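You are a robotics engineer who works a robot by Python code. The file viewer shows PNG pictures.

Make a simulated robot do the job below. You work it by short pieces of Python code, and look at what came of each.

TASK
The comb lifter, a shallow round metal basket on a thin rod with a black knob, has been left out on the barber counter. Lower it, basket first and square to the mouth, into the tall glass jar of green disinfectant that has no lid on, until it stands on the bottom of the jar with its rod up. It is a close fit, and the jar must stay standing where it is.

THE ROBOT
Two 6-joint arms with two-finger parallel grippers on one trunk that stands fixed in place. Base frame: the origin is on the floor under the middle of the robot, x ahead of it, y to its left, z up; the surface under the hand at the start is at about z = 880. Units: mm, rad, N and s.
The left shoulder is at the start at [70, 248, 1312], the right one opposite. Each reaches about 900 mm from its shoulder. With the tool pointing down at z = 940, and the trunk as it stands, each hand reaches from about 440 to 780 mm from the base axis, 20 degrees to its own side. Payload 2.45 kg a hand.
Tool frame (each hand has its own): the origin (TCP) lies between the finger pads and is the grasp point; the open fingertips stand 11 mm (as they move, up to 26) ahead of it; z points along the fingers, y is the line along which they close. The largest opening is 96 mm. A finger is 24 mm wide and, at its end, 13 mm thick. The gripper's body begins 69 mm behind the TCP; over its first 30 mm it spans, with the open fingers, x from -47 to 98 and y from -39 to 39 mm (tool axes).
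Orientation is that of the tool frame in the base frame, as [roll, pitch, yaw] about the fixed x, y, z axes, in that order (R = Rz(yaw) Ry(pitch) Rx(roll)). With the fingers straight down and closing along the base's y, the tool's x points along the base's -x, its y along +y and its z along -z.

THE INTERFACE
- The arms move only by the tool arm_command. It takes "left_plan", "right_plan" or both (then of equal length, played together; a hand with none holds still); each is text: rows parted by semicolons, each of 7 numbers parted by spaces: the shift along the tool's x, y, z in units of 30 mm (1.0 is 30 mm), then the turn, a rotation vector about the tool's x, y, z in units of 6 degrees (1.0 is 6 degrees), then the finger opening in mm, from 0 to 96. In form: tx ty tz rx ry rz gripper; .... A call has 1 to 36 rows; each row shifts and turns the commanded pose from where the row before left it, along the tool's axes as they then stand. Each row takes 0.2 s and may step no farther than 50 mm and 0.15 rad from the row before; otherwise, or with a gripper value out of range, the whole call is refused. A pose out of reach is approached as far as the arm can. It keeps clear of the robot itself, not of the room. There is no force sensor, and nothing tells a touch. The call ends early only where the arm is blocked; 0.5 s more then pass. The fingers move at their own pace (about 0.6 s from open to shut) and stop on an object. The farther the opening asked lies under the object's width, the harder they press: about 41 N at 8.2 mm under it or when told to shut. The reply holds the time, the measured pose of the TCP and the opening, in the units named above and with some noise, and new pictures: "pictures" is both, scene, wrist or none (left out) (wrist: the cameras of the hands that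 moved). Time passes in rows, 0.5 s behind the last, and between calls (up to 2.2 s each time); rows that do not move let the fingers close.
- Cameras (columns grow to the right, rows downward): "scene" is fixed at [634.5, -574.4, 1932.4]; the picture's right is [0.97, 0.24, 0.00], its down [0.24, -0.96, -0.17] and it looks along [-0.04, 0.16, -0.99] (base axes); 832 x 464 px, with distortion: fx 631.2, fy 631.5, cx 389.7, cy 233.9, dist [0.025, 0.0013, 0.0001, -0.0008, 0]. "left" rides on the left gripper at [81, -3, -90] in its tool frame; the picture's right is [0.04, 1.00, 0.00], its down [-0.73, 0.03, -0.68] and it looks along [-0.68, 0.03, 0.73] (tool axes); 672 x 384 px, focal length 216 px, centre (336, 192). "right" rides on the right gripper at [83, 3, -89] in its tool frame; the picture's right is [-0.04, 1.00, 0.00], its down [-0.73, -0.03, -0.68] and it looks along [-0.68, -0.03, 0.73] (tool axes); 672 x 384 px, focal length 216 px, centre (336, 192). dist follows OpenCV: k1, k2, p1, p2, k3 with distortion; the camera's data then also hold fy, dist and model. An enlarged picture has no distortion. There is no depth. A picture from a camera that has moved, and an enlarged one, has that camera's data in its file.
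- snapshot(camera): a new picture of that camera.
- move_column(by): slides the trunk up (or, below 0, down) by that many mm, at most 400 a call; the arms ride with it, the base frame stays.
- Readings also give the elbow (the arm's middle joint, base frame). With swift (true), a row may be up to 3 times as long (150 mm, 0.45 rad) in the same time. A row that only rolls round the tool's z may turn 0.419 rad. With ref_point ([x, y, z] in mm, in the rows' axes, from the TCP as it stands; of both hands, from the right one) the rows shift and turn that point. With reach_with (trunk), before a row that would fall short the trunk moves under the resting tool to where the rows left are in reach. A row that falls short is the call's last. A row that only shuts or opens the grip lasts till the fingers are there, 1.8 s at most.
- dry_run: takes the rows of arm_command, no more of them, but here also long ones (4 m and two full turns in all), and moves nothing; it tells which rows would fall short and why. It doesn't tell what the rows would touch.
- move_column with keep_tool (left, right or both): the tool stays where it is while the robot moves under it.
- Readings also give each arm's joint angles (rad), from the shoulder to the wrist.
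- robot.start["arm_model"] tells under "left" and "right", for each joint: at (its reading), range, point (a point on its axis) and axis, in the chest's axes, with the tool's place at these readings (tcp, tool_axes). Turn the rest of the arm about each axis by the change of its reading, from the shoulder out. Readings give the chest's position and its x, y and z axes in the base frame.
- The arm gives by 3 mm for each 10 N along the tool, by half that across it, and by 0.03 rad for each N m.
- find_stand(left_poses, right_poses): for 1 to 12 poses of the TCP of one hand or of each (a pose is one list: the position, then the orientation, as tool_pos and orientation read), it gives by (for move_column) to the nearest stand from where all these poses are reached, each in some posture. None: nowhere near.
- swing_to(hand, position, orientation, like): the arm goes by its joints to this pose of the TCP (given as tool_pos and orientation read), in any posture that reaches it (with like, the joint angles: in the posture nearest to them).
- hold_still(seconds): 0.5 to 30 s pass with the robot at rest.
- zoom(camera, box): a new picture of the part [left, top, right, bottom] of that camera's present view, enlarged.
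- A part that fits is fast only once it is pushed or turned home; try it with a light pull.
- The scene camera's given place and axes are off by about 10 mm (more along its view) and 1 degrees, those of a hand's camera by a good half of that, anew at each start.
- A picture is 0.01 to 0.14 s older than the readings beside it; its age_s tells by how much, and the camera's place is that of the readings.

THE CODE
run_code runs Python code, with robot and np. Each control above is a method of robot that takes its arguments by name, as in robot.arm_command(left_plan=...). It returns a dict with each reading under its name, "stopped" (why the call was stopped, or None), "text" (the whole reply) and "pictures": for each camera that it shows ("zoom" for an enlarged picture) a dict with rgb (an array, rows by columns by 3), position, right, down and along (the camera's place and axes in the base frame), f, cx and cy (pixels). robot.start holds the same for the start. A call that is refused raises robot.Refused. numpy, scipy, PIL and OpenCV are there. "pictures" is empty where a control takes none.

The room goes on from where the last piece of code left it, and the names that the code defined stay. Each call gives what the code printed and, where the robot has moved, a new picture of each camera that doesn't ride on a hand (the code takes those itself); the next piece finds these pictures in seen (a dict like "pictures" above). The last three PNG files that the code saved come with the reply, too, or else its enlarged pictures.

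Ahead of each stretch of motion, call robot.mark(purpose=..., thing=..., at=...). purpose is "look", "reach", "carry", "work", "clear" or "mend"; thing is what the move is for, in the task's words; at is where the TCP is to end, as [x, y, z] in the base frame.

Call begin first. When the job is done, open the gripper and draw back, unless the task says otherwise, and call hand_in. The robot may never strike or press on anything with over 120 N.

Request:
begin()

```text
The code runs in /workdir/runs/start0.
time: 0.0
left_tool_pos: [680.2, 247.2, 1130.4]
left_orientation: [-3.141, 0.0, 3.141]
left_opening: 96.1
left_joint angles: [2.15, 0.002, 0.0, 1.183, 0.0, -0.963, -0.002]
left_elbow: [399.6, 248.9, 1492.9]
right_tool_pos: [387.4, -491.5, 1076.8]
right_orientation: [3.141, -0.004, -3.141]
right_opening: 96.2
right_joint angles: [2.972, 1.456, 0.0, 2.112, -1.562, -1.367, 0.55]
right_elbow: [107.1, -622.3, 1348.7]
trunk travel left (down, up): [-796.0, 44.0]
chest position: [4.9, -3.1, 1310.7]
chest axes: [[1.0, 0.0, -0.0036], [0.0, 1.0, 0.0016], [0.0036, -0.0016, 1.0]]
at 0 s; pictures: scene
```

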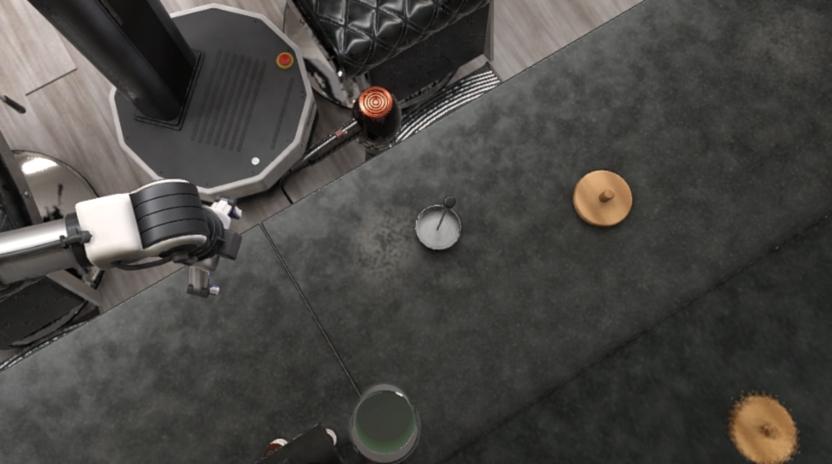

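```python
from PIL import Image
import json
print({k:v for k,v in robot.start.items() if k not in('pictures','text')})
p=robot.start['pictures']['scene']
print({k:v for k,v in p.items() if k!='rgb'})
z1=robot.zoom(camera='scene',box=[390,180,490,270])
z2=robot.zoom(camera='scene',box=[320,360,450,464])
Image.fromarray(z1['pictures']['zoom']['rgb']).save('z1.png')
Image.fromarray(z2['pictures']['zoom']['rgb']).save('z2.png')
print({k:v for k,v in z1['pictures']['zoom'].items() if k!='rgb'}, z1['pictures']['zoom']['rgb'].shape)
r=robot.snapshot(camera='right'); l=robot.snapshot(camera='left')
Image.fromarray(np.vstack([r['pictures']['right']['rgb'],l['pictures']['left']['rgb']])).save('h.png')
```

```text
{'stopped': None, 'time': 0.0, 'left_tool_pos': [680.2, 247.2, 1130.4], 'left_orientation': [-3.141, 0.0, 3.141], 'left_opening': 96.1, 'left_joint angles': [2.15, 0.002, 0.0, 1.183, 0.0, -0.963, -0.002], 'left_elbow': [399.6, 248.9, 1492.9], 'right_tool_pos': [387.4, -491.5, 1076.8], 'right_orientation': [3.141, -0.004, -3.141], 'right_opening': 96.2, 'right_joint angles': [2.972, 1.456, 0.0, 2.112, -1.562, -1.367, 0.55], 'right_elbow': [107.1, -622.3, 1348.7], 'trunk travel left (down, up)': [-796.0, 44.0], 'chest position': [4.9, -3.1, 1310.7], 'chest axes': [[1.0, 0.0, -0.0036], [0.0, 1.0, 0.0016], [0.0036, -0.0016, 1.0]], 'arm_model': {'left': {'at': [2.15007, 0.00157, 0.0, 1.18351, 0.00017, -0.96255, -0.00175], 'range': [[-1.15192, 2.96706], [-0.40143, 2.56563], [0.0, 0.0], [0.03491, 2.51327], [-2.86234, 2.86234], [-2.00713, 2.00713], [-3.00197, 3.00197]], 'point': [[65.3, 178.0, 0.2], [65.3, 250.3, 0.1], [159.4, 250.6, 62.1], [396.1, 251.2, 181.1], [495.8, 251.2, 150.3], [670.3, 251.1, 30.7], [670.8, 251.0, -24.3]], 'axis': [[0.0, -1.0, 0.0016], [-0.5504, 0.0013,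 0.8349], [0.0, 0.0, 0.0], [-0.0012, 1.0, -0.0024], [-0.8249, 0.0003, 0.5652], [0.0014, -1.0, 0.0026], [-0.0075, 0.0026, 1.0]], 'slides': [False, False, False, False, False, False, False], 'tcp': [671.9, 250.6, -175.9], 'tool_axes': [[-1.0, 0.0004, -0.0075], [0.0004, 1.0, -0.0026], [0.0075, -0.0026, -1.0]]}, 'right': {'at': [2.97247, 1.4556, 0.0, 2.11167, -1.5619, -1.36729, 0.5496], 'range': [[-1.15192, 2.96706], [-0.40143, 2.56563], [0.0, 0.0], [0.03491, 2.51327], [-2.86234, 2.86234], [-2.00713, 2.00713], [-3.00197, 3.00197]], 'point': [[65.3, -173.8, 0.8], [65.3, -246.2, 0.9], [67.4, -358.1, 13.8], [103.0, -619.4, 39.0], [202.5, -594.9, 19.4], [379.3, -486.7, -23.0], [379.5, -486.9, -78.0]], 'axis': [[0.0, -1.0, 0.0016], [0.9863, -0.0003, -0.1649], [0.0, 0.0, 0.0], [0.1638, 0.1165, 0.9796], [0.8358, 0.5111, -0.2005], [0.5226, -0.8526, 0.005], [0.004, -0.0034, -1.0]], 'slides': [False, False, False, False, False, False, False], 'tcp': [380.1, -487.4, -229.6], 'tool_axes': [[-1.0, -0.0003, -0.004], [-0.0003, 1.0, -0.0034], [0.004, -0.0034, -1.0]]}}}
{'position': array([ 634.5, -574.4, 1932.4]), 'right': array([0.9709, 0.2393, 0.    ]), 'down': array([ 0.2359, -0.9573, -0.1671]), 'along': array([-0.04  ,  0.1622, -0.9859]), 'f': 631.2, 'cx': 389.7, 'cy': 233.9, 'fy': 631.5, 'dist': array([ 0.025 ,  0.0013,  0.0001, -0.0008,  0.    ]), 'model': 'radial', 'age_s': 0.014}
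{'position': array([ 634.5, -574.4, 1932.4]), 'right': array([0.9709, 0.2393, 0.    ]), 'down': array([ 0.2359, -0.9573, -0.1671]), 'along': array([-0.04  ,  0.1622, -0.9859]), 'f': 3235.2, 'cx': 158.1, 'cy': 275.8, 'age_s': 0.014} (461, 832, 3)
at 0 s; pictures: z1.png, z2.png, h.png
```

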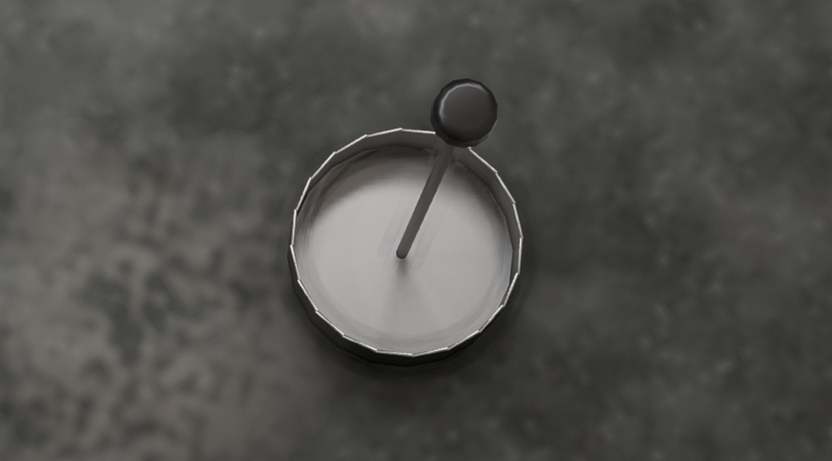

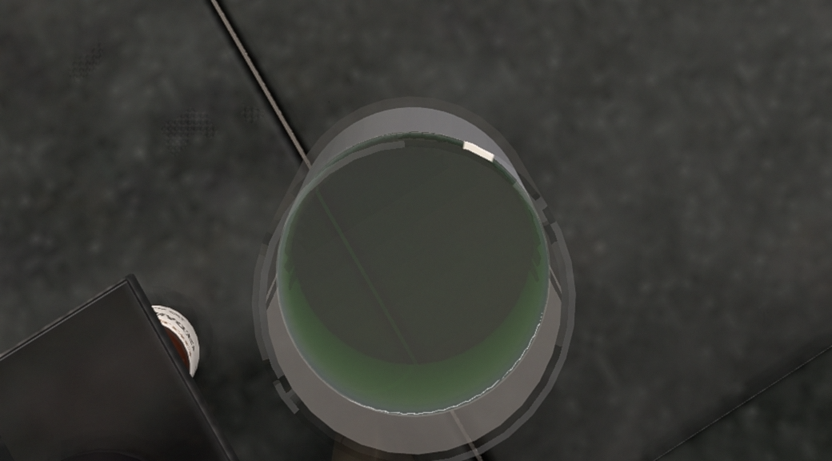

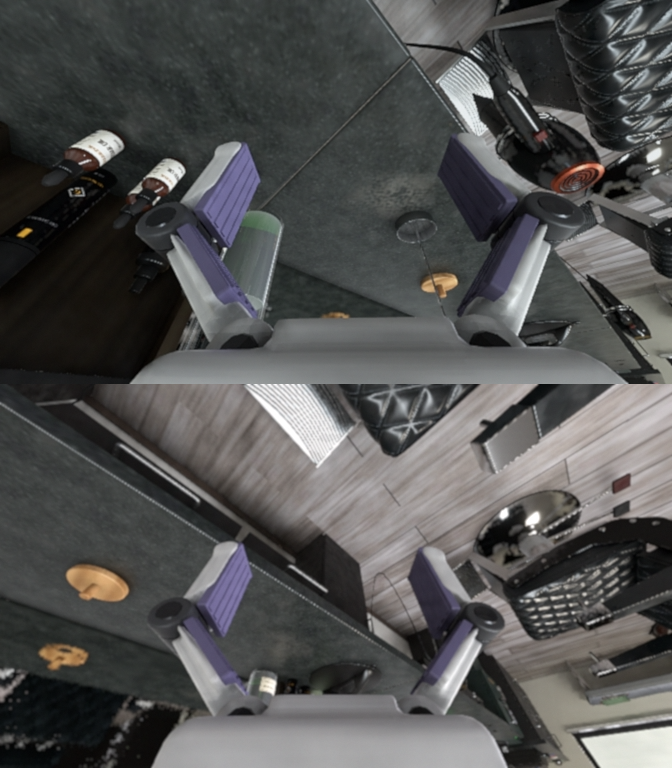

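```python
import cv2
from scipy.spatial.transform import Rotation as Rot
def ray(p,u,v):
    if 'dist' in p and p.get('dist') is not None:
        K=np.array([[p['f'],0,p['cx']],[0,p.get('fy',p['f']),p['cy']],[0,0,1]])
        x,y=cv2.undistortPoints(np.array([[[u,v]]],float),K,np.array(p['dist'],float))[0,0]
    else:
        x=(u-p['cx'])/p['f']; y=(v-p['cy'])/p['f']
    d=np.array(p['along'])+x*np.array(p['right'])+y*np.array(p['down'])
    return np.array(p['position'],float), d/np.linalg.norm(d)
def atz(p,u,v,z):
    o,d=ray(p,u,v); return o+d*(z-o[2])/d[2]
def proj(p,P):
    P=np.atleast_2d(P)-np.array(p['position'])
    M=np.linalg.inv(np.array([p['right'],p['down'],p['along']]).T)
    c=P@M.T
    x=c[:,0]/c[:,2]; y=c[:,1]/c[:,2]
    if p.get('dist') is not None:
        k1,k2,p1,p2,k3=p['dist']; r2=x*x+y*y; g=1+k1*r2+k2*r2**2+k3*r2**3
        x,y=x*g+2*p1*x*y+p2*(r2+2*x*x), y*g+p1*(r2+2*y*y)+2*p2*x*y
    return np.stack([x*p['f']+p['cx'],y*p.get('fy',p['f'])+p['cy']],1)
def tri(rays):
    A=np.zeros((3,3));b=np.zeros(3)
    for o,d in rays:
        M=np.eye(3)-np.outer(d,d);A+=M;b+=M@o
    P=np.linalg.solve(A,b)
    return P,[np.linalg.norm(np.cross(P-o,d)) for o,d in rays]
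Z1=z1['pictures']['zoom'];Z2=z2['pictures']['zoom'];R0=r['pictures']['right'];L0=l['pictures']['left']
print('rod base',atz(Z1,401,257,882))
for z in (1000,1050,1100,1120,1140,1160): print(z,atz(Z1,464,112,z))
print('basket rim', np.linalg.norm(atz(Z1,291,243,900)-atz(Z1,522,243,900)))
print('jar bottom',atz(Z2,413,232,880))
for z in (1000,1050,1100,1120): print(z,atz(Z2,413,303,z),np.linalg.norm(atz(Z2,253,303,z)-atz(Z2,574,303,z)))
print({k:v for k,v in R0.items() if k!='rgb'})
za=robot.zoom(camera='right',box=[370,195,480,325])['pictures']['zoom']
zb=robot.zoom(camera='right',box=[190,195,320,335])['pictures']['zoom']
Image.fromarray(za['rgb']).save('z1.png');Image.fromarray(zb['rgb']).save('z2.png')
zc=robot.zoom(camera='scene',box=[140,250,530,464])['pictures']['zoom']
Image.fromarray(zc['rgb']).save('z3.png')
```

```text
rod base [ 668.1202301  -376.32434322  882.        ]
1000 [ 672.52175528 -351.8547318  1000.        ]
1050 [ 670.48283662 -363.78873374 1050.        ]
1100 [ 668.44391795 -375.72273568 1100.        ]
1120 [ 667.62835049 -380.49633646 1120.        ]
1140 [ 666.81278302 -385.26993724 1140.        ]
1160 [ 665.99721555 -390.04353801 1160.        ]
basket rim 74.89513937248174
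jar bottom [ 653.13283337 -686.14321816  880.        ]
1000 [ 656.29066991 -694.70816492 1000.        ] 102.52168523101956
1050 [ 655.12214407 -688.25663313 1050.        ] 97.02395436277524
1100 [ 653.95361823 -681.80510133 1100.        ] 91.52622349453102
1120 [ 653.48620789 -679.22448861 1120.        ] 89.3271311472333
{'position': array([ 305.9, -488.3, 1166.6]), 'right': array([ 0.0397,  0.9992, -0.0018]), 'down': array([ 0.7363, -0.0281,  0.6759]), 'along': array([ 0.6754, -0.0282, -0.7369]), 'f': 216.3, 'cx': 336.0, 'cy': 192.0, 'age_s': 0.041}
at 0 s; pictures: z1.png, z2.png, z3.png
```

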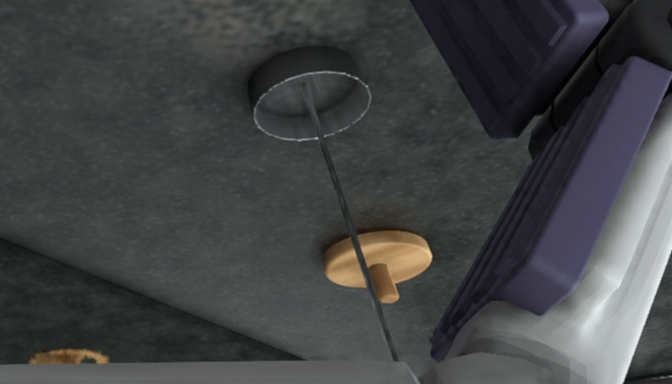

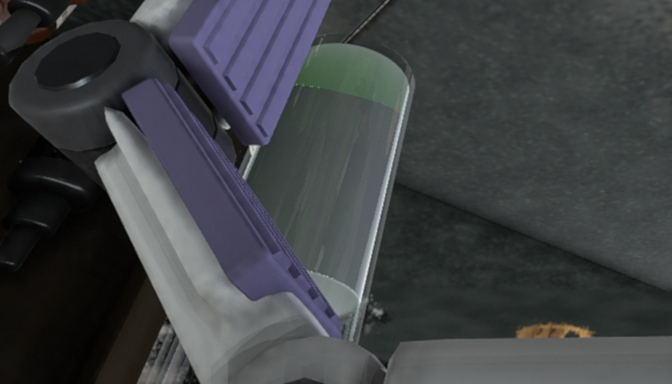

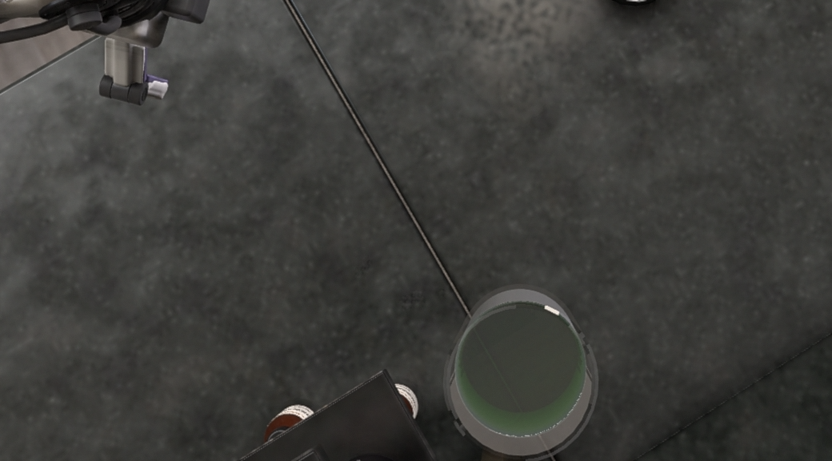

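```python
from scipy.optimize import least_squares
AM=robot.start['arm_model']['right']
def fk(q,chest=np.array([4.9,-3.1,1310.7]),cax=np.array(robot.start['chest axes'])):
    R=np.eye(3);t=np.zeros(3);pts=[]
    for i in range(7):
        a=np.array(AM['axis'][i]);p=np.array(AM['point'][i])
        pts.append(R@p+t)
        if np.linalg.norm(a)<.5: continue
        Ri=Rot.from_rotvec(a/np.linalg.norm(a)*(q[i]-AM['at'][i])).as_matrix()
        t=R@(p-Ri@p)+t;R=R@Ri
    C=cax.T
    return C@(R@np.array(AM['tcp'])+t)+chest, C@R@np.array(AM['tool_axes']).T, [C@p+chest for p in pts]
print(fk(AM['at'])[:2])
def Rtool(yaw,tilt,up=True):
    y,t=np.radians([yaw,tilt])
    z=np.array([np.cos(y)*np.cos(t),np.sin(y)*np.cos(t),-np.sin(t)])
    x=np.array([np.cos(y)*np.sin(t),np.sin(y)*np.sin(t),np.cos(t)])
    if not up:x=-x
    return np.array([x,np.cross(z,x),z]).T
idx=[0,1,3,4,5,6]
lo=np.array(AM['range'])[idx,0];hi=np.array(AM['range'])[idx,1]
def ik(P,R,q0,**kw):
    def f(x):
        q=np.zeros(7);q[idx]=x
        p,r,_=fk(q,**kw)
        return np.r_[p-P,200*Rot.from_matrix(r@R.T).as_rotvec()]
    s=least_squares(f,np.clip(np.array(q0)[idx],lo+1e-3,hi-1e-3),bounds=(lo,hi))
    q=np.zeros(7);q[idx]=s.x
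    return q,np.linalg.norm(s.fun)
def allik(P,R,**kw):
    rng=np.random.default_rng(0);out=[]
    for k in range(40):
        q0=np.zeros(7);q0[idx]=rng.uniform(lo,hi)
        q,e=ik(P,R,q0,**kw)
        if e<1 and not any(np.abs(q-o).max()<.05 for o in out): out.append(q)
    return out
np.set_printoptions(precision=2,suppress=True,linewidth=160)
for nm,P,yaw in [('pre',[560,-350,1140],-15),('grasp',[668,-376,1100],-15),('up',[668,-376,1320],-15),('over',[654,-686,1320],-42),('in',[654,-686,1105],-42)]:
  for up in (True,False):
    for q in allik(np.array(P,float),Rtool(yaw,15,up)):
        print(nm,up,q,'elbow',fk(q)[2][3])
S0=robot.start['pictures']['scene']
for z in (1000,1100,1200,1300,1400): print(z,atz(zc,385,370,z),atz(zc,240,458,z),atz(zc,432,458,z))
print('mirror',atz(S0,470,457,880),atz(S0,830,216,880),'edge',atz(S0,0,370,880),atz(S0,645,0,880))
zd=robot.zoom(camera='right',box=[0,100,260,384])['pictures']['zoom']
Image.fromarray(cv2.convertScaleAbs(zd['rgb'],alpha=2.2)).save('z1.png')
```

```text
(array([ 384.17344, -490.13264, 1078.9518 ]), array([[-1.00001440e+00, -3.12240000e-04,  4.00000000e-04],
       [-2.93600000e-04,  1.00000544e+00, -1.80000000e-03],
       [-4.00480000e-04, -1.79892000e-03, -1.00001984e+00]]))
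pre True [2.21 0.28 0.   2.36 0.07 1.49 2.98] elbow [ 378.46 -354.3  1500.97]
pre False [ 2.21  0.28  0.    2.36  0.07  1.49 -0.16] elbow [ 378.43 -354.37 1500.98]
grasp True [2.07 0.26 0.   1.95 0.07 1.21 3.  ] elbow [ 403.7  -346.66 1457.43]
grasp False [ 2.07  0.26  0.    1.95  0.07  1.21 -0.14] elbow [ 403.87 -346.46 1457.18]
up True [2.63 0.29 0.   2.04 0.25 0.78 2.75] elbow [ 273.24 -356.4  1610.07]
up False [ 2.63  0.29  0.    2.04  0.25  0.78 -0.39] elbow [ 273.22 -356.44 1610.07]
over True [ 2.6   0.83  0.    1.56 -2.62 -0.71 -1.06] elbow [ 226.91 -526.59 1512.72]
over True [2.6  0.83 0.   1.56 0.53 0.71 2.08] elbow [ 226.82 -526.69 1512.65]
over False [ 2.6   0.83  0.    1.56  0.53  0.71 -1.06] elbow [ 226.79 -526.72 1512.65]
over False [ 2.6   0.83  0.    1.56 -2.62 -0.71  2.08] elbow [ 226.88 -526.62 1512.72]
in True [2.06 0.77 0.   1.47 0.14 0.88 2.74] elbow [ 324.   -510.13 1409.48]
in False [ 2.06  0.77  0.    1.47  0.14  0.88 -0.4 ] elbow [ 323.98 -510.15 1409.48]
1000 [ 566.73 -708.22 1000.  ] [ 488.3  -785.24 1000.  ] [ 611.2  -754.95 1000.  ]
1100 [ 573.99 -693.87 1100.  ] [ 503.98 -762.63 1100.  ] [ 613.7  -735.59 1100.  ]
1200 [ 581.26 -679.51 1200.  ] [ 519.66 -740.02 1200.  ] [ 616.2  -716.22 1200.  ]
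1300 [ 588.53 -665.16 1300.  ] [ 535.34 -717.41 1300.  ] [ 618.7  -696.86 1300.  ]
1400 [ 595.8  -650.81 1400.  ] [ 551.02 -694.79 1400.  ] [ 621.2 -677.5 1400. ]
mirror [ 801.98 -719.94  880.  ] [1303.3  -194.43  880.  ] edge [  34.95 -767.73  880.  ] [934.45 120.72 880.  ]
at 0 s; pictures: z1.png
```

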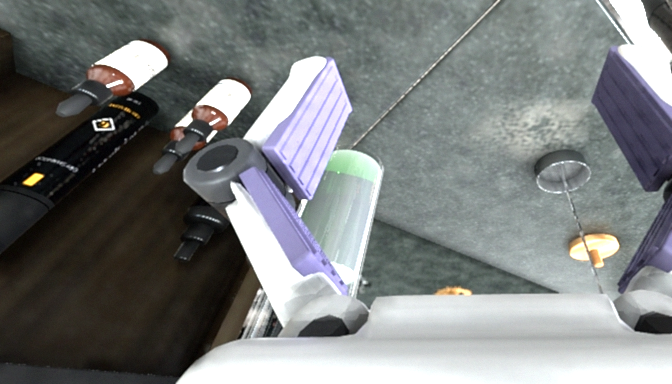

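```python
ze=robot.zoom(camera='right',box=[0,290,170,384])['pictures']['zoom']
Image.fromarray(cv2.convertScaleAbs(ze['rgb'],alpha=4)).save('z1.png')
o1,d1=ray(zc,385,370);_,d2=ray(zc,240,458);n=np.cross(d1,d2)
for u,v in [(0,363),(100,364),(195,366)]:
    o,d=ray(zd,u,v);t=((o1-o)@n)/(d@n);print(o+t*d,d)
zf=robot.zoom(camera='scene',box=[240,400,360,464])['pictures']['zoom']
Image.fromarray(cv2.convertScaleAbs(zf['rgb'],alpha=2.2)).save('z2.png')
zg=robot.zoom(camera='scene',box=[340,375,430,464])['pictures']['zoom']
Image.fromarray(cv2.convertScaleAbs(zg['rgb'],alpha=2.0)).save('z3.png')
print({k:v for k,v in zg.items() if k!='rgb'})
```

```text
[ 508.41 -755.68 1136.16] [ 0.6  -0.79 -0.09]
[ 538.29 -726.6  1132.45] [ 0.69 -0.71 -0.1 ]
[ 575.27 -690.56 1128.45] [ 0.79 -0.6  -0.11]
{'position': array([ 634.5, -574.4, 1932.4]), 'right': array([0.97, 0.24, 0.  ]), 'down': array([ 0.24, -0.96, -0.17]), 'along': array([-0.04,  0.16, -0.99]), 'f': 3288.1, 'cx': 440.1, 'cy': -733.4, 'age_s': 0.014}
at 0 s; pictures: z1.png, z2.png, z3.png
```

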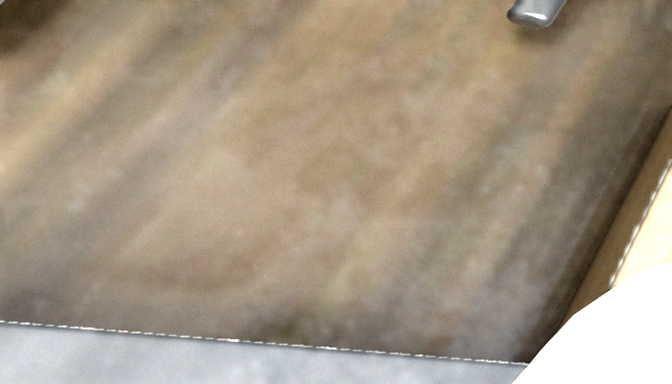

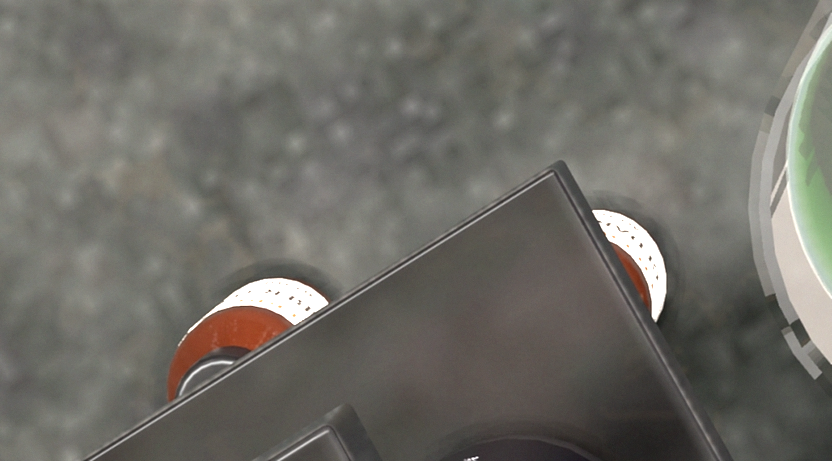

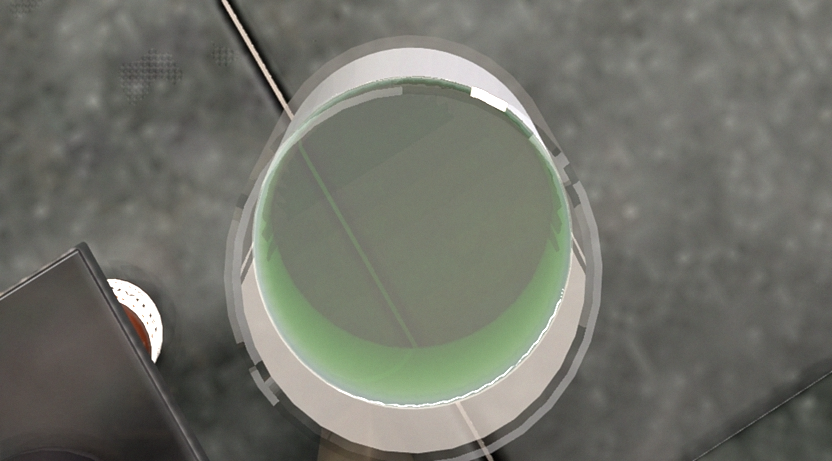

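```python
for tilt in (15,25):
  for nm,P,yaws in [('grasp',[668,-376,1100],(-30,-15,0,10,20)),('up',[668,-376,1320],(-30,-15,0,10)),('over',[654,-686,1320],(-35,-45,-55,-65)),('in',[654,-686,1105],(-35,-45,-55,-65))]:
    for yaw in yaws:
        q,e=ik(np.array(P,float),Rtool(yaw,tilt),[2.2,.5,0,1.9,0,1,2.8])
        print(tilt,nm,yaw,q,round(e,1))
```

```text
15 grasp -30 [2.05 0.09 0.   1.89 0.49 1.18 3.  ] 5.1
15 grasp -15 [2.07 0.26 0.   1.95 0.07 1.21 3.  ] 0.8
15 grasp 0 [ 2.09  0.44  0.    1.93 -0.34  1.12  2.98] 0.0
15 grasp 10 [ 2.1   0.54  0.    1.88 -0.62  1.03  3.  ] 2.3
15 grasp 20 [ 2.11  0.61  0.    1.85 -0.83  0.97  3.  ] 16.4
15 up -30 [2.59 0.1  0.   1.99 0.66 0.84 2.7 ] 0.0
15 up -15 [2.63 0.29 0.   2.04 0.25 0.78 2.75] 0.0
15 up 0 [ 2.67  0.49  0.    2.02 -0.17  0.64  2.8 ] 0.0
15 up 10 [ 2.68  0.6   0.    1.96 -0.52  0.52  2.95] 0.0
15 over -35 [2.65 0.91 0.   1.56 0.42 0.6  2.05] 0.0
15 over -45 [2.58 0.8  0.   1.55 0.58 0.76 2.1 ] 0.0
15 over -55 [2.5  0.69 0.   1.5  0.76 0.88 2.12] 0.0
15 over -65 [2.42 0.6  0.   1.41 0.97 0.98 2.11] 0.0
15 in -35 [ 2.08  0.83  0.    1.48 -0.06  0.82  2.79] 0.0
15 in -45 [2.04 0.74 0.   1.47 0.23 0.9  2.72] 0.0
15 in -55 [2.   0.64 0.   1.41 0.51 0.95 2.66] 0.0
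15 in -65 [1.95 0.56 0.   1.32 0.79 0.99 2.58] 0.0
25 grasp -30 [2.13 0.11 0.   1.9  0.52 0.95 2.96] 0.0
25 grasp -15 [2.15 0.27 0.   1.94 0.11 0.95 2.96] 0.0
25 grasp 0 [ 2.17  0.44  0.    1.92 -0.29  0.87  2.95] 0.0
25 grasp 10 [ 2.18  0.53  0.    1.88 -0.58  0.78  3.  ] 1.0
25 grasp 20 [ 2.19  0.59  0.    1.85 -0.78  0.73  3.  ] 15.9
25 up -30 [2.63 0.11 0.   1.92 0.89 0.62 2.47] 0.0
25 up -15 [2.68 0.28 0.   1.97 0.46 0.52 2.56] 0.0
25 up 0 [2.71 0.45 0.   1.95 0.   0.38 2.69] 0.0
25 up 10 [ 2.71  0.55  0.    1.9  -0.5   0.27  3.  ] 0.1
25 over -35 [2.67 0.86 0.   1.48 0.89 0.49 1.65] 0.0
25 over -45 [2.6  0.77 0.   1.47 0.95 0.63 1.78] 0.0
25 over -55 [2.53 0.68 0.   1.42 1.08 0.76 1.84] 0.0
25 over -65 [2.45 0.59 0.   1.34 1.24 0.88 1.87] 0.0
25 in -35 [2.16 0.84 0.   1.46 0.1  0.59 2.61] 0.0
25 in -45 [2.12 0.75 0.   1.45 0.39 0.69 2.54] 0.0
25 in -55 [2.07 0.67 0.   1.4  0.67 0.76 2.48] 0.0
25 in -65 [2.02 0.58 0.   1.31 0.94 0.83 2.41] 0.0
at 0 s; pictures: none, as the robot has not moved
```

```python
def pose(d,h='right'):
    return np.array(d[h+'_tool_pos'],float),Rot.from_euler('xyz',d[h+'_orientation']).as_matrix()
def rows_from(P0,R0_,poses,grips):
    out=[];P,R=P0,R0_
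    for (Pn,Rn),g in zip(poses,grips):
        t=R.T@(Pn-P)/30;w=np.degrees(Rot.from_matrix(R.T@Rn).as_rotvec())/6
        out.append(' '.join('%.4f'%v for v in np.r_[t,w])+' %.1f'%g);P,R=Pn,Rn
    return '; '.join(out)
def prof(n,a=0.25):
    t=(np.arange(n)+.5)/n;v=np.minimum(1,np.minimum(t,1-t)/a);s=np.cumsum(v);return s/s[-1]
Pc,Rc=pose(robot.start)
Rg=Rtool(-40,15);Kn=np.array([668,-376,1100.])
Ppre=Kn-85*Rg[:,2]
q0=np.array(AM['at'])
qpre,e=ik(Ppre,Rg,[2.1,0,0,2.1,-2.4,-1.3,-.2]);print(Ppre,qpre,e)
print(ik(Kn,Rg,qpre))
from scipy.spatial.transform import Slerp
N=28;S=prof(N,.2)
sl=Slerp([0,1],Rot.from_matrix([Rc,Rg]));print('angle',np.degrees(Rot.from_matrix(Rc.T@Rg).magnitude()))
q=q0
for s in S[::2]:
    qq=q0+(qpre-q0)*s;p,R,pts=fk(qq)
    P2=Pc+(Ppre-Pc)*s;q,e=ik(P2,sl(s).as_matrix(),q)
    print(round(s,2),p,R[:,2],'|',P2,sl(s).as_matrix()[:,2],q,round(e,1))
```

```text
[ 605.1  -323.22 1122.  ] [ 2.14 -0.21  0.    2.07 -2.27 -1.18  0.03] 1.8844337027882912e-13
(array([ 2.03, -0.01,  0.  ,  1.83, -2.39, -1.15, -0.15]), np.float64(4.937162459372197e-13))
angle 148.45599955815635
0.0 [ 384.13 -491.76 1079.5 ] [-0.   -0.01 -1.  ] | [ 388.27 -490.83 1076.98] [-0.01 -0.01 -1.  ] [ 2.88  1.35  0.    2.1  -1.51 -1.24  0.54] 0.0
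0.04 [ 384.17 -504.31 1084.31] [-0.01 -0.08 -1.  ] | [ 395.2  -485.47 1078.42] [-0.02 -0.06 -1.  ] [ 2.76  1.16  0.    2.1  -1.45 -1.08  0.51] 0.0
0.1 [ 386.29 -526.82 1096.1 ] [-0.02 -0.21 -0.98] | [ 409.07 -474.75 1081.3 ] [-0.04 -0.16 -0.99] [ 2.62  0.91  0.    2.1  -1.41 -0.93  0.48] 0.0
0.19 [ 394.28 -551.41 1116.02] [-0.03 -0.39 -0.92] | [ 428.31 -459.88 1085.29] [-0.05 -0.3  -0.95] [ 2.51  0.66  0.    2.1  -1.4  -0.83  0.44] 0.0
0.28 [ 408.69 -567.22 1138.17] [-0.02 -0.54 -0.84] | [ 447.72 -444.88 1089.32] [-0.03 -0.43 -0.9 ] [ 2.44  0.45  0.    2.1  -1.42 -0.78  0.42] 0.0
0.37 [ 429.3  -572.98 1159.83] [ 0.02 -0.67 -0.74] | [ 467.13 -429.87 1093.35] [ 0.01 -0.55 -0.83] [ 2.38  0.27  0.    2.09 -1.46 -0.77  0.39] 0.0
0.46 [ 455.25 -568.05 1178.41] [ 0.08 -0.77 -0.63] | [ 486.55 -414.87 1097.38] [ 0.08 -0.65 -0.75] [ 2.33  0.12  0.    2.08 -1.52 -0.78  0.37] 0.0
0.54 [ 485.01 -552.16 1191.52] [ 0.16 -0.84 -0.52] | [ 505.96 -399.86 1101.42] [ 0.17 -0.73 -0.66] [ 2.29  0.    0.    2.07 -1.6  -0.82  0.34] 0.0
0.63 [ 516.48 -525.53 1197.13] [ 0.26 -0.87 -0.42] | [ 525.37 -384.85 1105.45] [ 0.28 -0.77 -0.57] [ 2.25 -0.1   0.    2.07 -1.7  -0.87  0.31] 0.0
0.72 [ 547.07 -488.75 1193.78] [ 0.38 -0.86 -0.34] | [ 544.79 -369.85 1109.48] [ 0.39 -0.79 -0.48] [ 2.22 -0.16  0.    2.06 -1.82 -0.93  0.27] 0.0
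0.81 [ 573.91 -442.88 1180.68] [ 0.5  -0.82 -0.28] | [ 564.2  -354.84 1113.51] [ 0.51 -0.76 -0.4 ] [ 2.19 -0.21  0.    2.06 -1.95 -1.01  0.22] 0.0
0.9 [ 593.9  -389.84 1158.05] [ 0.62 -0.74 -0.25] | [ 583.44 -339.97 1117.5 ] [ 0.62 -0.71 -0.32] [ 2.16 -0.22  0.    2.07 -2.09 -1.09  0.14] 0.0
0.96 [ 602.66 -347.89 1136.16] [ 0.7  -0.67 -0.25] | [ 597.3  -329.25 1120.38] [ 0.7  -0.66 -0.28] [ 2.15 -0.22  0.    2.07 -2.2  -1.15  0.07] 0.0
1.0 [ 604.93 -326.   1123.63] [ 0.74 -0.63 -0.26] | [ 604.24 -323.89 1121.82] [ 0.74 -0.63 -0.26] [ 2.14 -0.22  0.    2.07 -2.26 -1.18  0.03] 0.0
at 0 s; pictures: none, as the robot has not moved
```

```python
poses=[(Pc+(Ppre-Pc)*s,sl(s).as_matrix()) for s in S]
plan=rows_from(Pc,Rc,poses,[96+(60-96)*s for s in S])
d=robot.dry_run(right_plan=plan);print(d['text'])
```

```text
every row is in reach
at 0 s; pictures: scene
```

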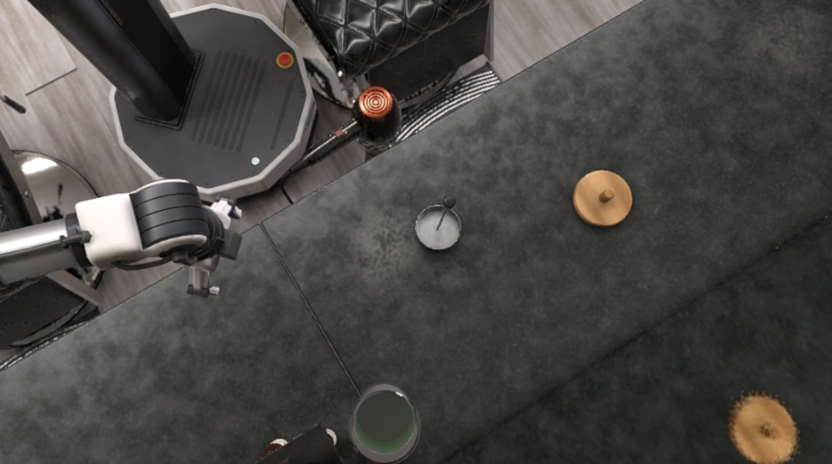

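```python
robot.mark(purpose='reach',thing='comb lifter',at=[668,-376,1100])
m1=robot.arm_command(right_plan=plan,pictures='both');print(m1['text'])
H1=m1['pictures']['right'];Image.fromarray(H1['rgb']).resize((1344,768),Image.LANCZOS).save('h.png')
```

```text
time: 6.9
left_tool_pos: [680.3, 247.4, 1132.5]
left_orientation: [-3.141, 0.0, 3.141]
left_opening: 96.1
left_joint angles: [2.155, 0.0, 0.0, 1.192, 0.0, -0.96, 0.0]
left_elbow: [401.7, 245.5, 1492.0]
right_tool_pos: [603.2, -321.7, 1125.2]
right_orientation: [-3.134, -1.311, -0.707]
right_opening: 60.2
right_joint angles: [2.152, -0.22, 0.0, 2.096, -2.271, -1.192, 0.051]
right_elbow: [393.4, -165.6, 1485.3]
right joints allow a turn about the tool's z of: [2.967, -2.967]
trunk travel left (down, up): [-796.0, 44.0]
chest position: [6.5, -1.2, 1311.5]
chest axes: [[1.0, 0.0, -0.0046], [0.0, 1.0, -0.0003], [0.0046, 0.0003, 1.0]]
at 7 s; pictures: scene, h.png
```

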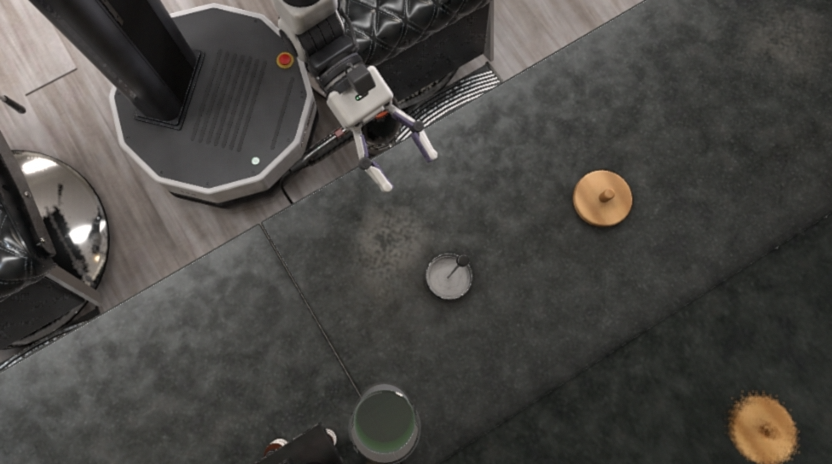

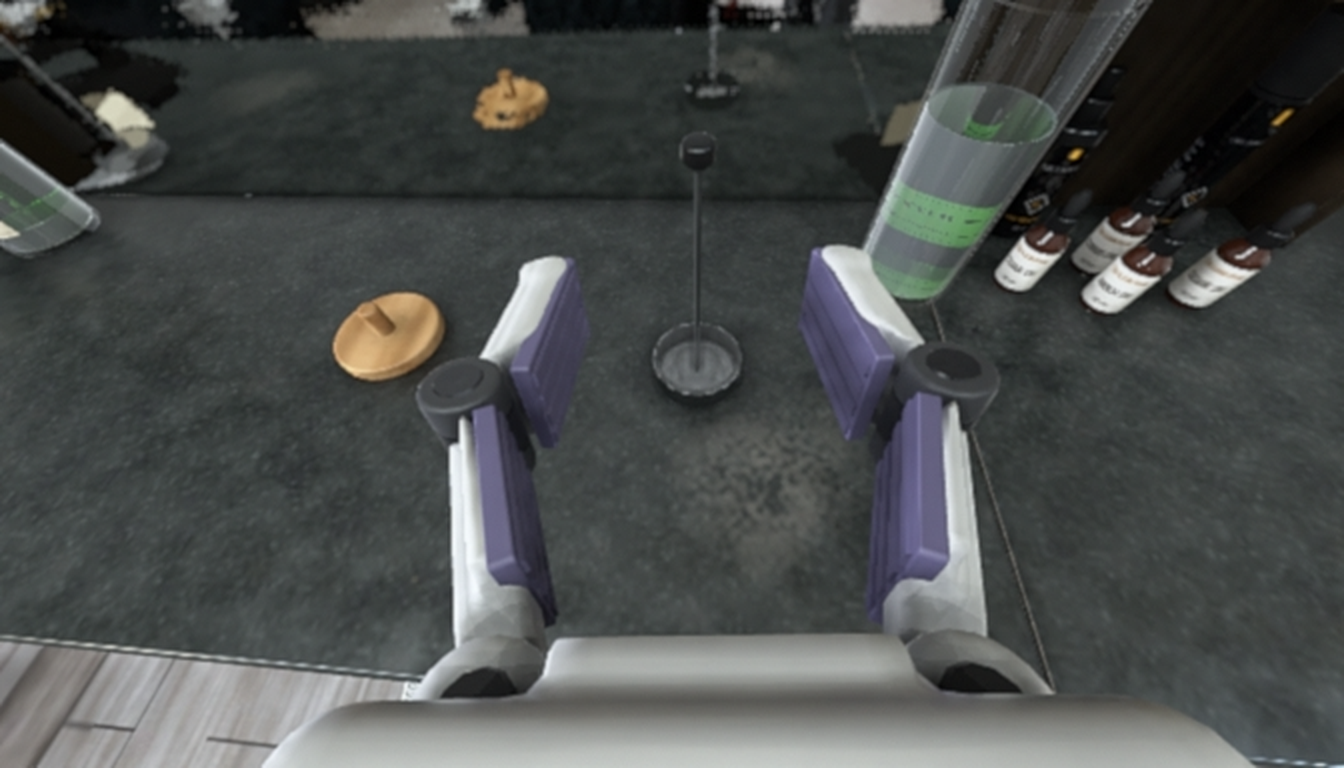

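```python
def Z(cam,box,name=None,gain=1.0):
    p=robot.zoom(camera=cam,box=box)['pictures']['zoom']
    if name: Image.fromarray(cv2.convertScaleAbs(p['rgb'],alpha=gain)).save(name)
    return p
s2=Z('scene',[400,235,500,312],'z1.png',1.5)
h2a=Z('right',[295,55,405,119],'z2.png',2.2)
h2b=Z('right',[295,145,405,209],'z3.png',2.0)
print(np.abs(m1['pictures']['scene']['rgb'].astype(int)-seen['scene']['rgb'])[240:310,410:490].mean())
for p in (s2,h2a,h2b):print({k:v for k,v in p.items() if k!='rgb'})
```

```text
0.8069047619047619
{'position': array([ 634.5, -574.4, 1932.4]), 'right': array([0.97, 0.24, 0.  ]), 'down': array([ 0.24, -0.96, -0.17]), 'along': array([-0.04,  0.16, -0.99]), 'f': 3782.7, 'cx': 54.8, 'cy': -6.7, 'age_s': 0.023}
{'position': array([ 550.9, -283.6, 1226.4]), 'right': array([-0.65, -0.76, -0.04]), 'down': array([-0.63,  0.57, -0.53]), 'along': array([ 0.43, -0.32, -0.84]), 'f': 1297.7, 'cx': 252.0, 'cy': 822.0, 'age_s': 0.017}
{'position': array([ 550.9, -283.6, 1226.4]), 'right': array([-0.65, -0.76, -0.04]), 'down': array([-0.63,  0.57, -0.53]), 'along': array([ 0.43, -0.32, -0.84]), 'f': 1297.7, 'cx': 252.0, 'cy': 282.0, 'age_s': 0.017}
at 7 s; pictures: z1.png, z2.png, z3.png
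```

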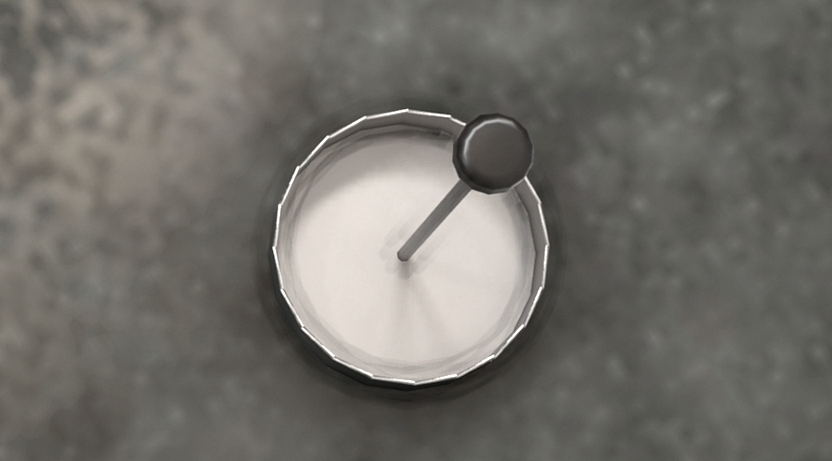

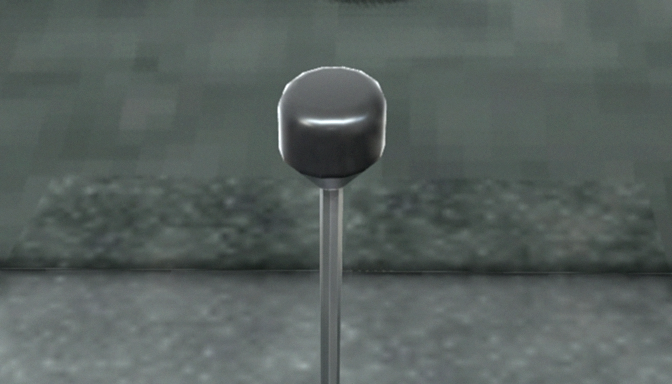

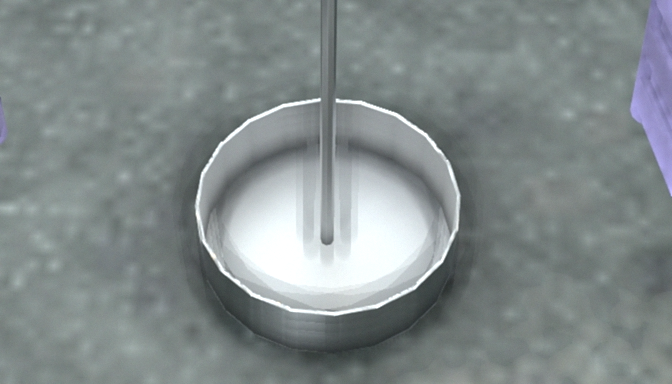

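```python
print('base scene',atz(s2,402,257,882),'base hand',atz(h2b,327,241,882))
print(tri([ray(s2,402,257),ray(h2b,327,241)]))
print('knob top',tri([ray(s2,494,151),ray(h2a,332,95)]))
P1,R1=pose(m1)
print('tcp in scene',proj(S0,P1),proj(S0,P1+R1@[12,30,18]),proj(S0,P1+R1@[12,-30,18]))
print('lid', atz(S0,603,198,890),atz(H1,194,168,890))
s3=Z('scene',[320,60,460,200],'z1.png',1.3)
h2c=Z('right',[400,0,600,160],'z2.png',1.5)
h2d=Z('right',[190,110,510,290],'z3.png',1.3)
```

```text
base scene [ 703.53 -450.75  882.  ] base hand [ 721.72 -441.52  882.  ]
(array([ 711.29, -445.13,  885.82]), [np.float64(9.970409988202885), np.float64(9.970409988203146)])
knob top (array([ 710.27, -442.68, 1102.07]), [np.float64(9.034547055669739), np.float64(9.034547055669547)])
tcp in scene [[412.37 147.64]] [[403.38 171.28]] [[440.12 145.22]]
lid [ 927.04 -257.12  890.  ] [ 962.14 -231.82  890.  ]
at 7 s; pictures: z1.png, z2.png, z3.png
```

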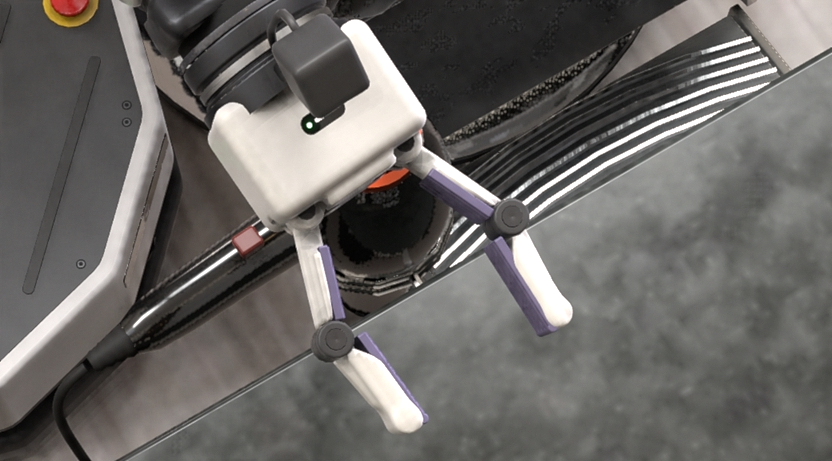

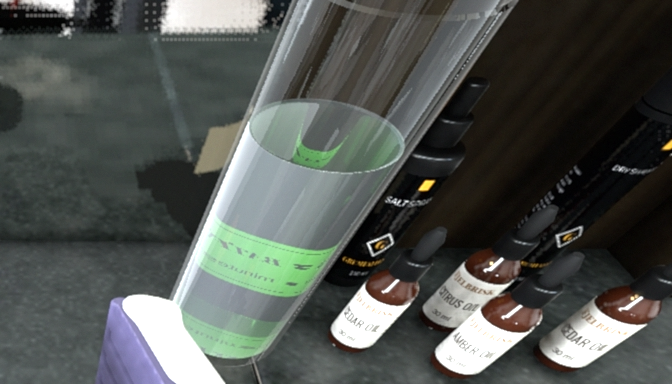

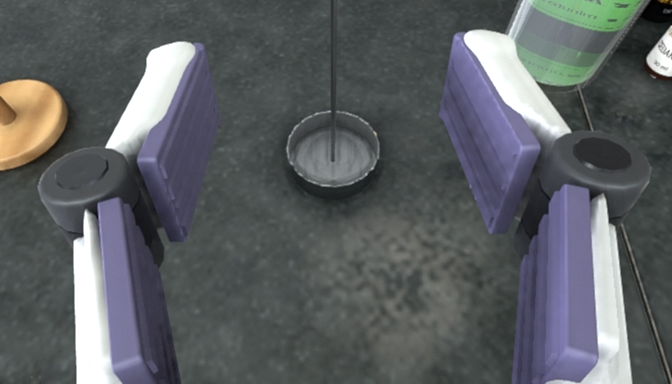

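```python
s4=Z('scene',[535,160,674,238],'z1.png',1.0)
h2e=Z('right',[140,135,252,199],'z2.png',1.0)
h2f=Z('right',[470,0,582,64],'z3.png',1.8)
```

```text
at 7 s; pictures: z1.png, z2.png, z3.png
```

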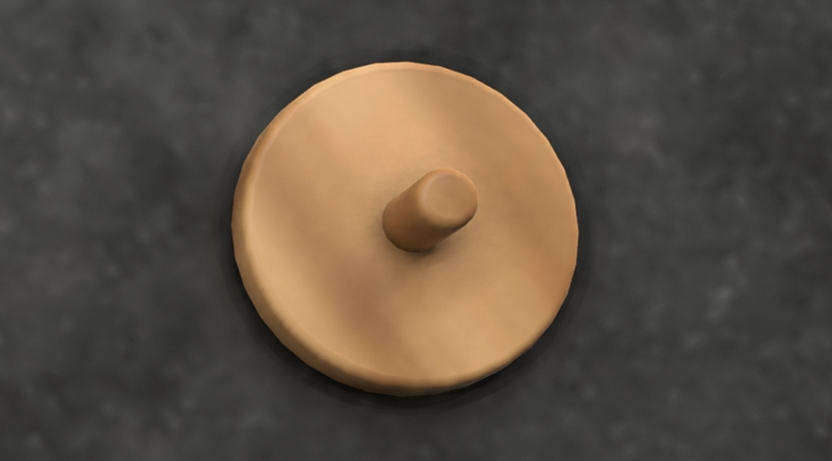

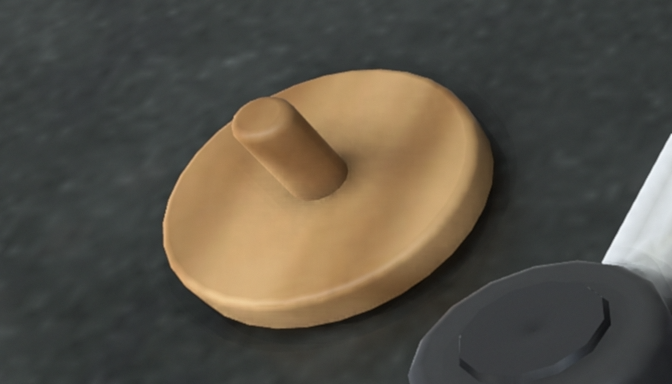

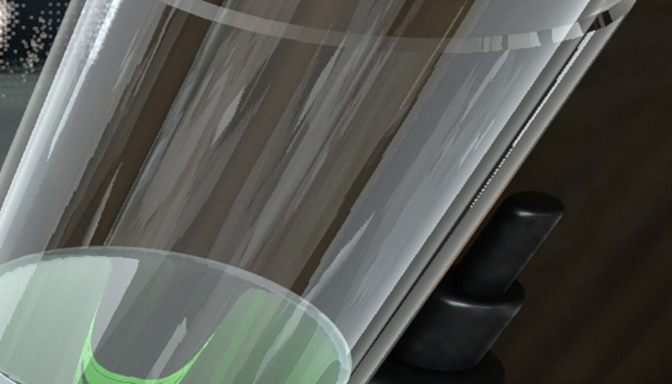

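```python
h2g=Z('right',[410,95,522,159],'z1.png',1.8)
s5=Z('scene',[335,118,474,196],'z2.png',1.0)
s6=Z('scene',[225,190,364,268],'z3.png',1.5)
```

```text
at 7 s; pictures: z1.png, z2.png, z3.png
```

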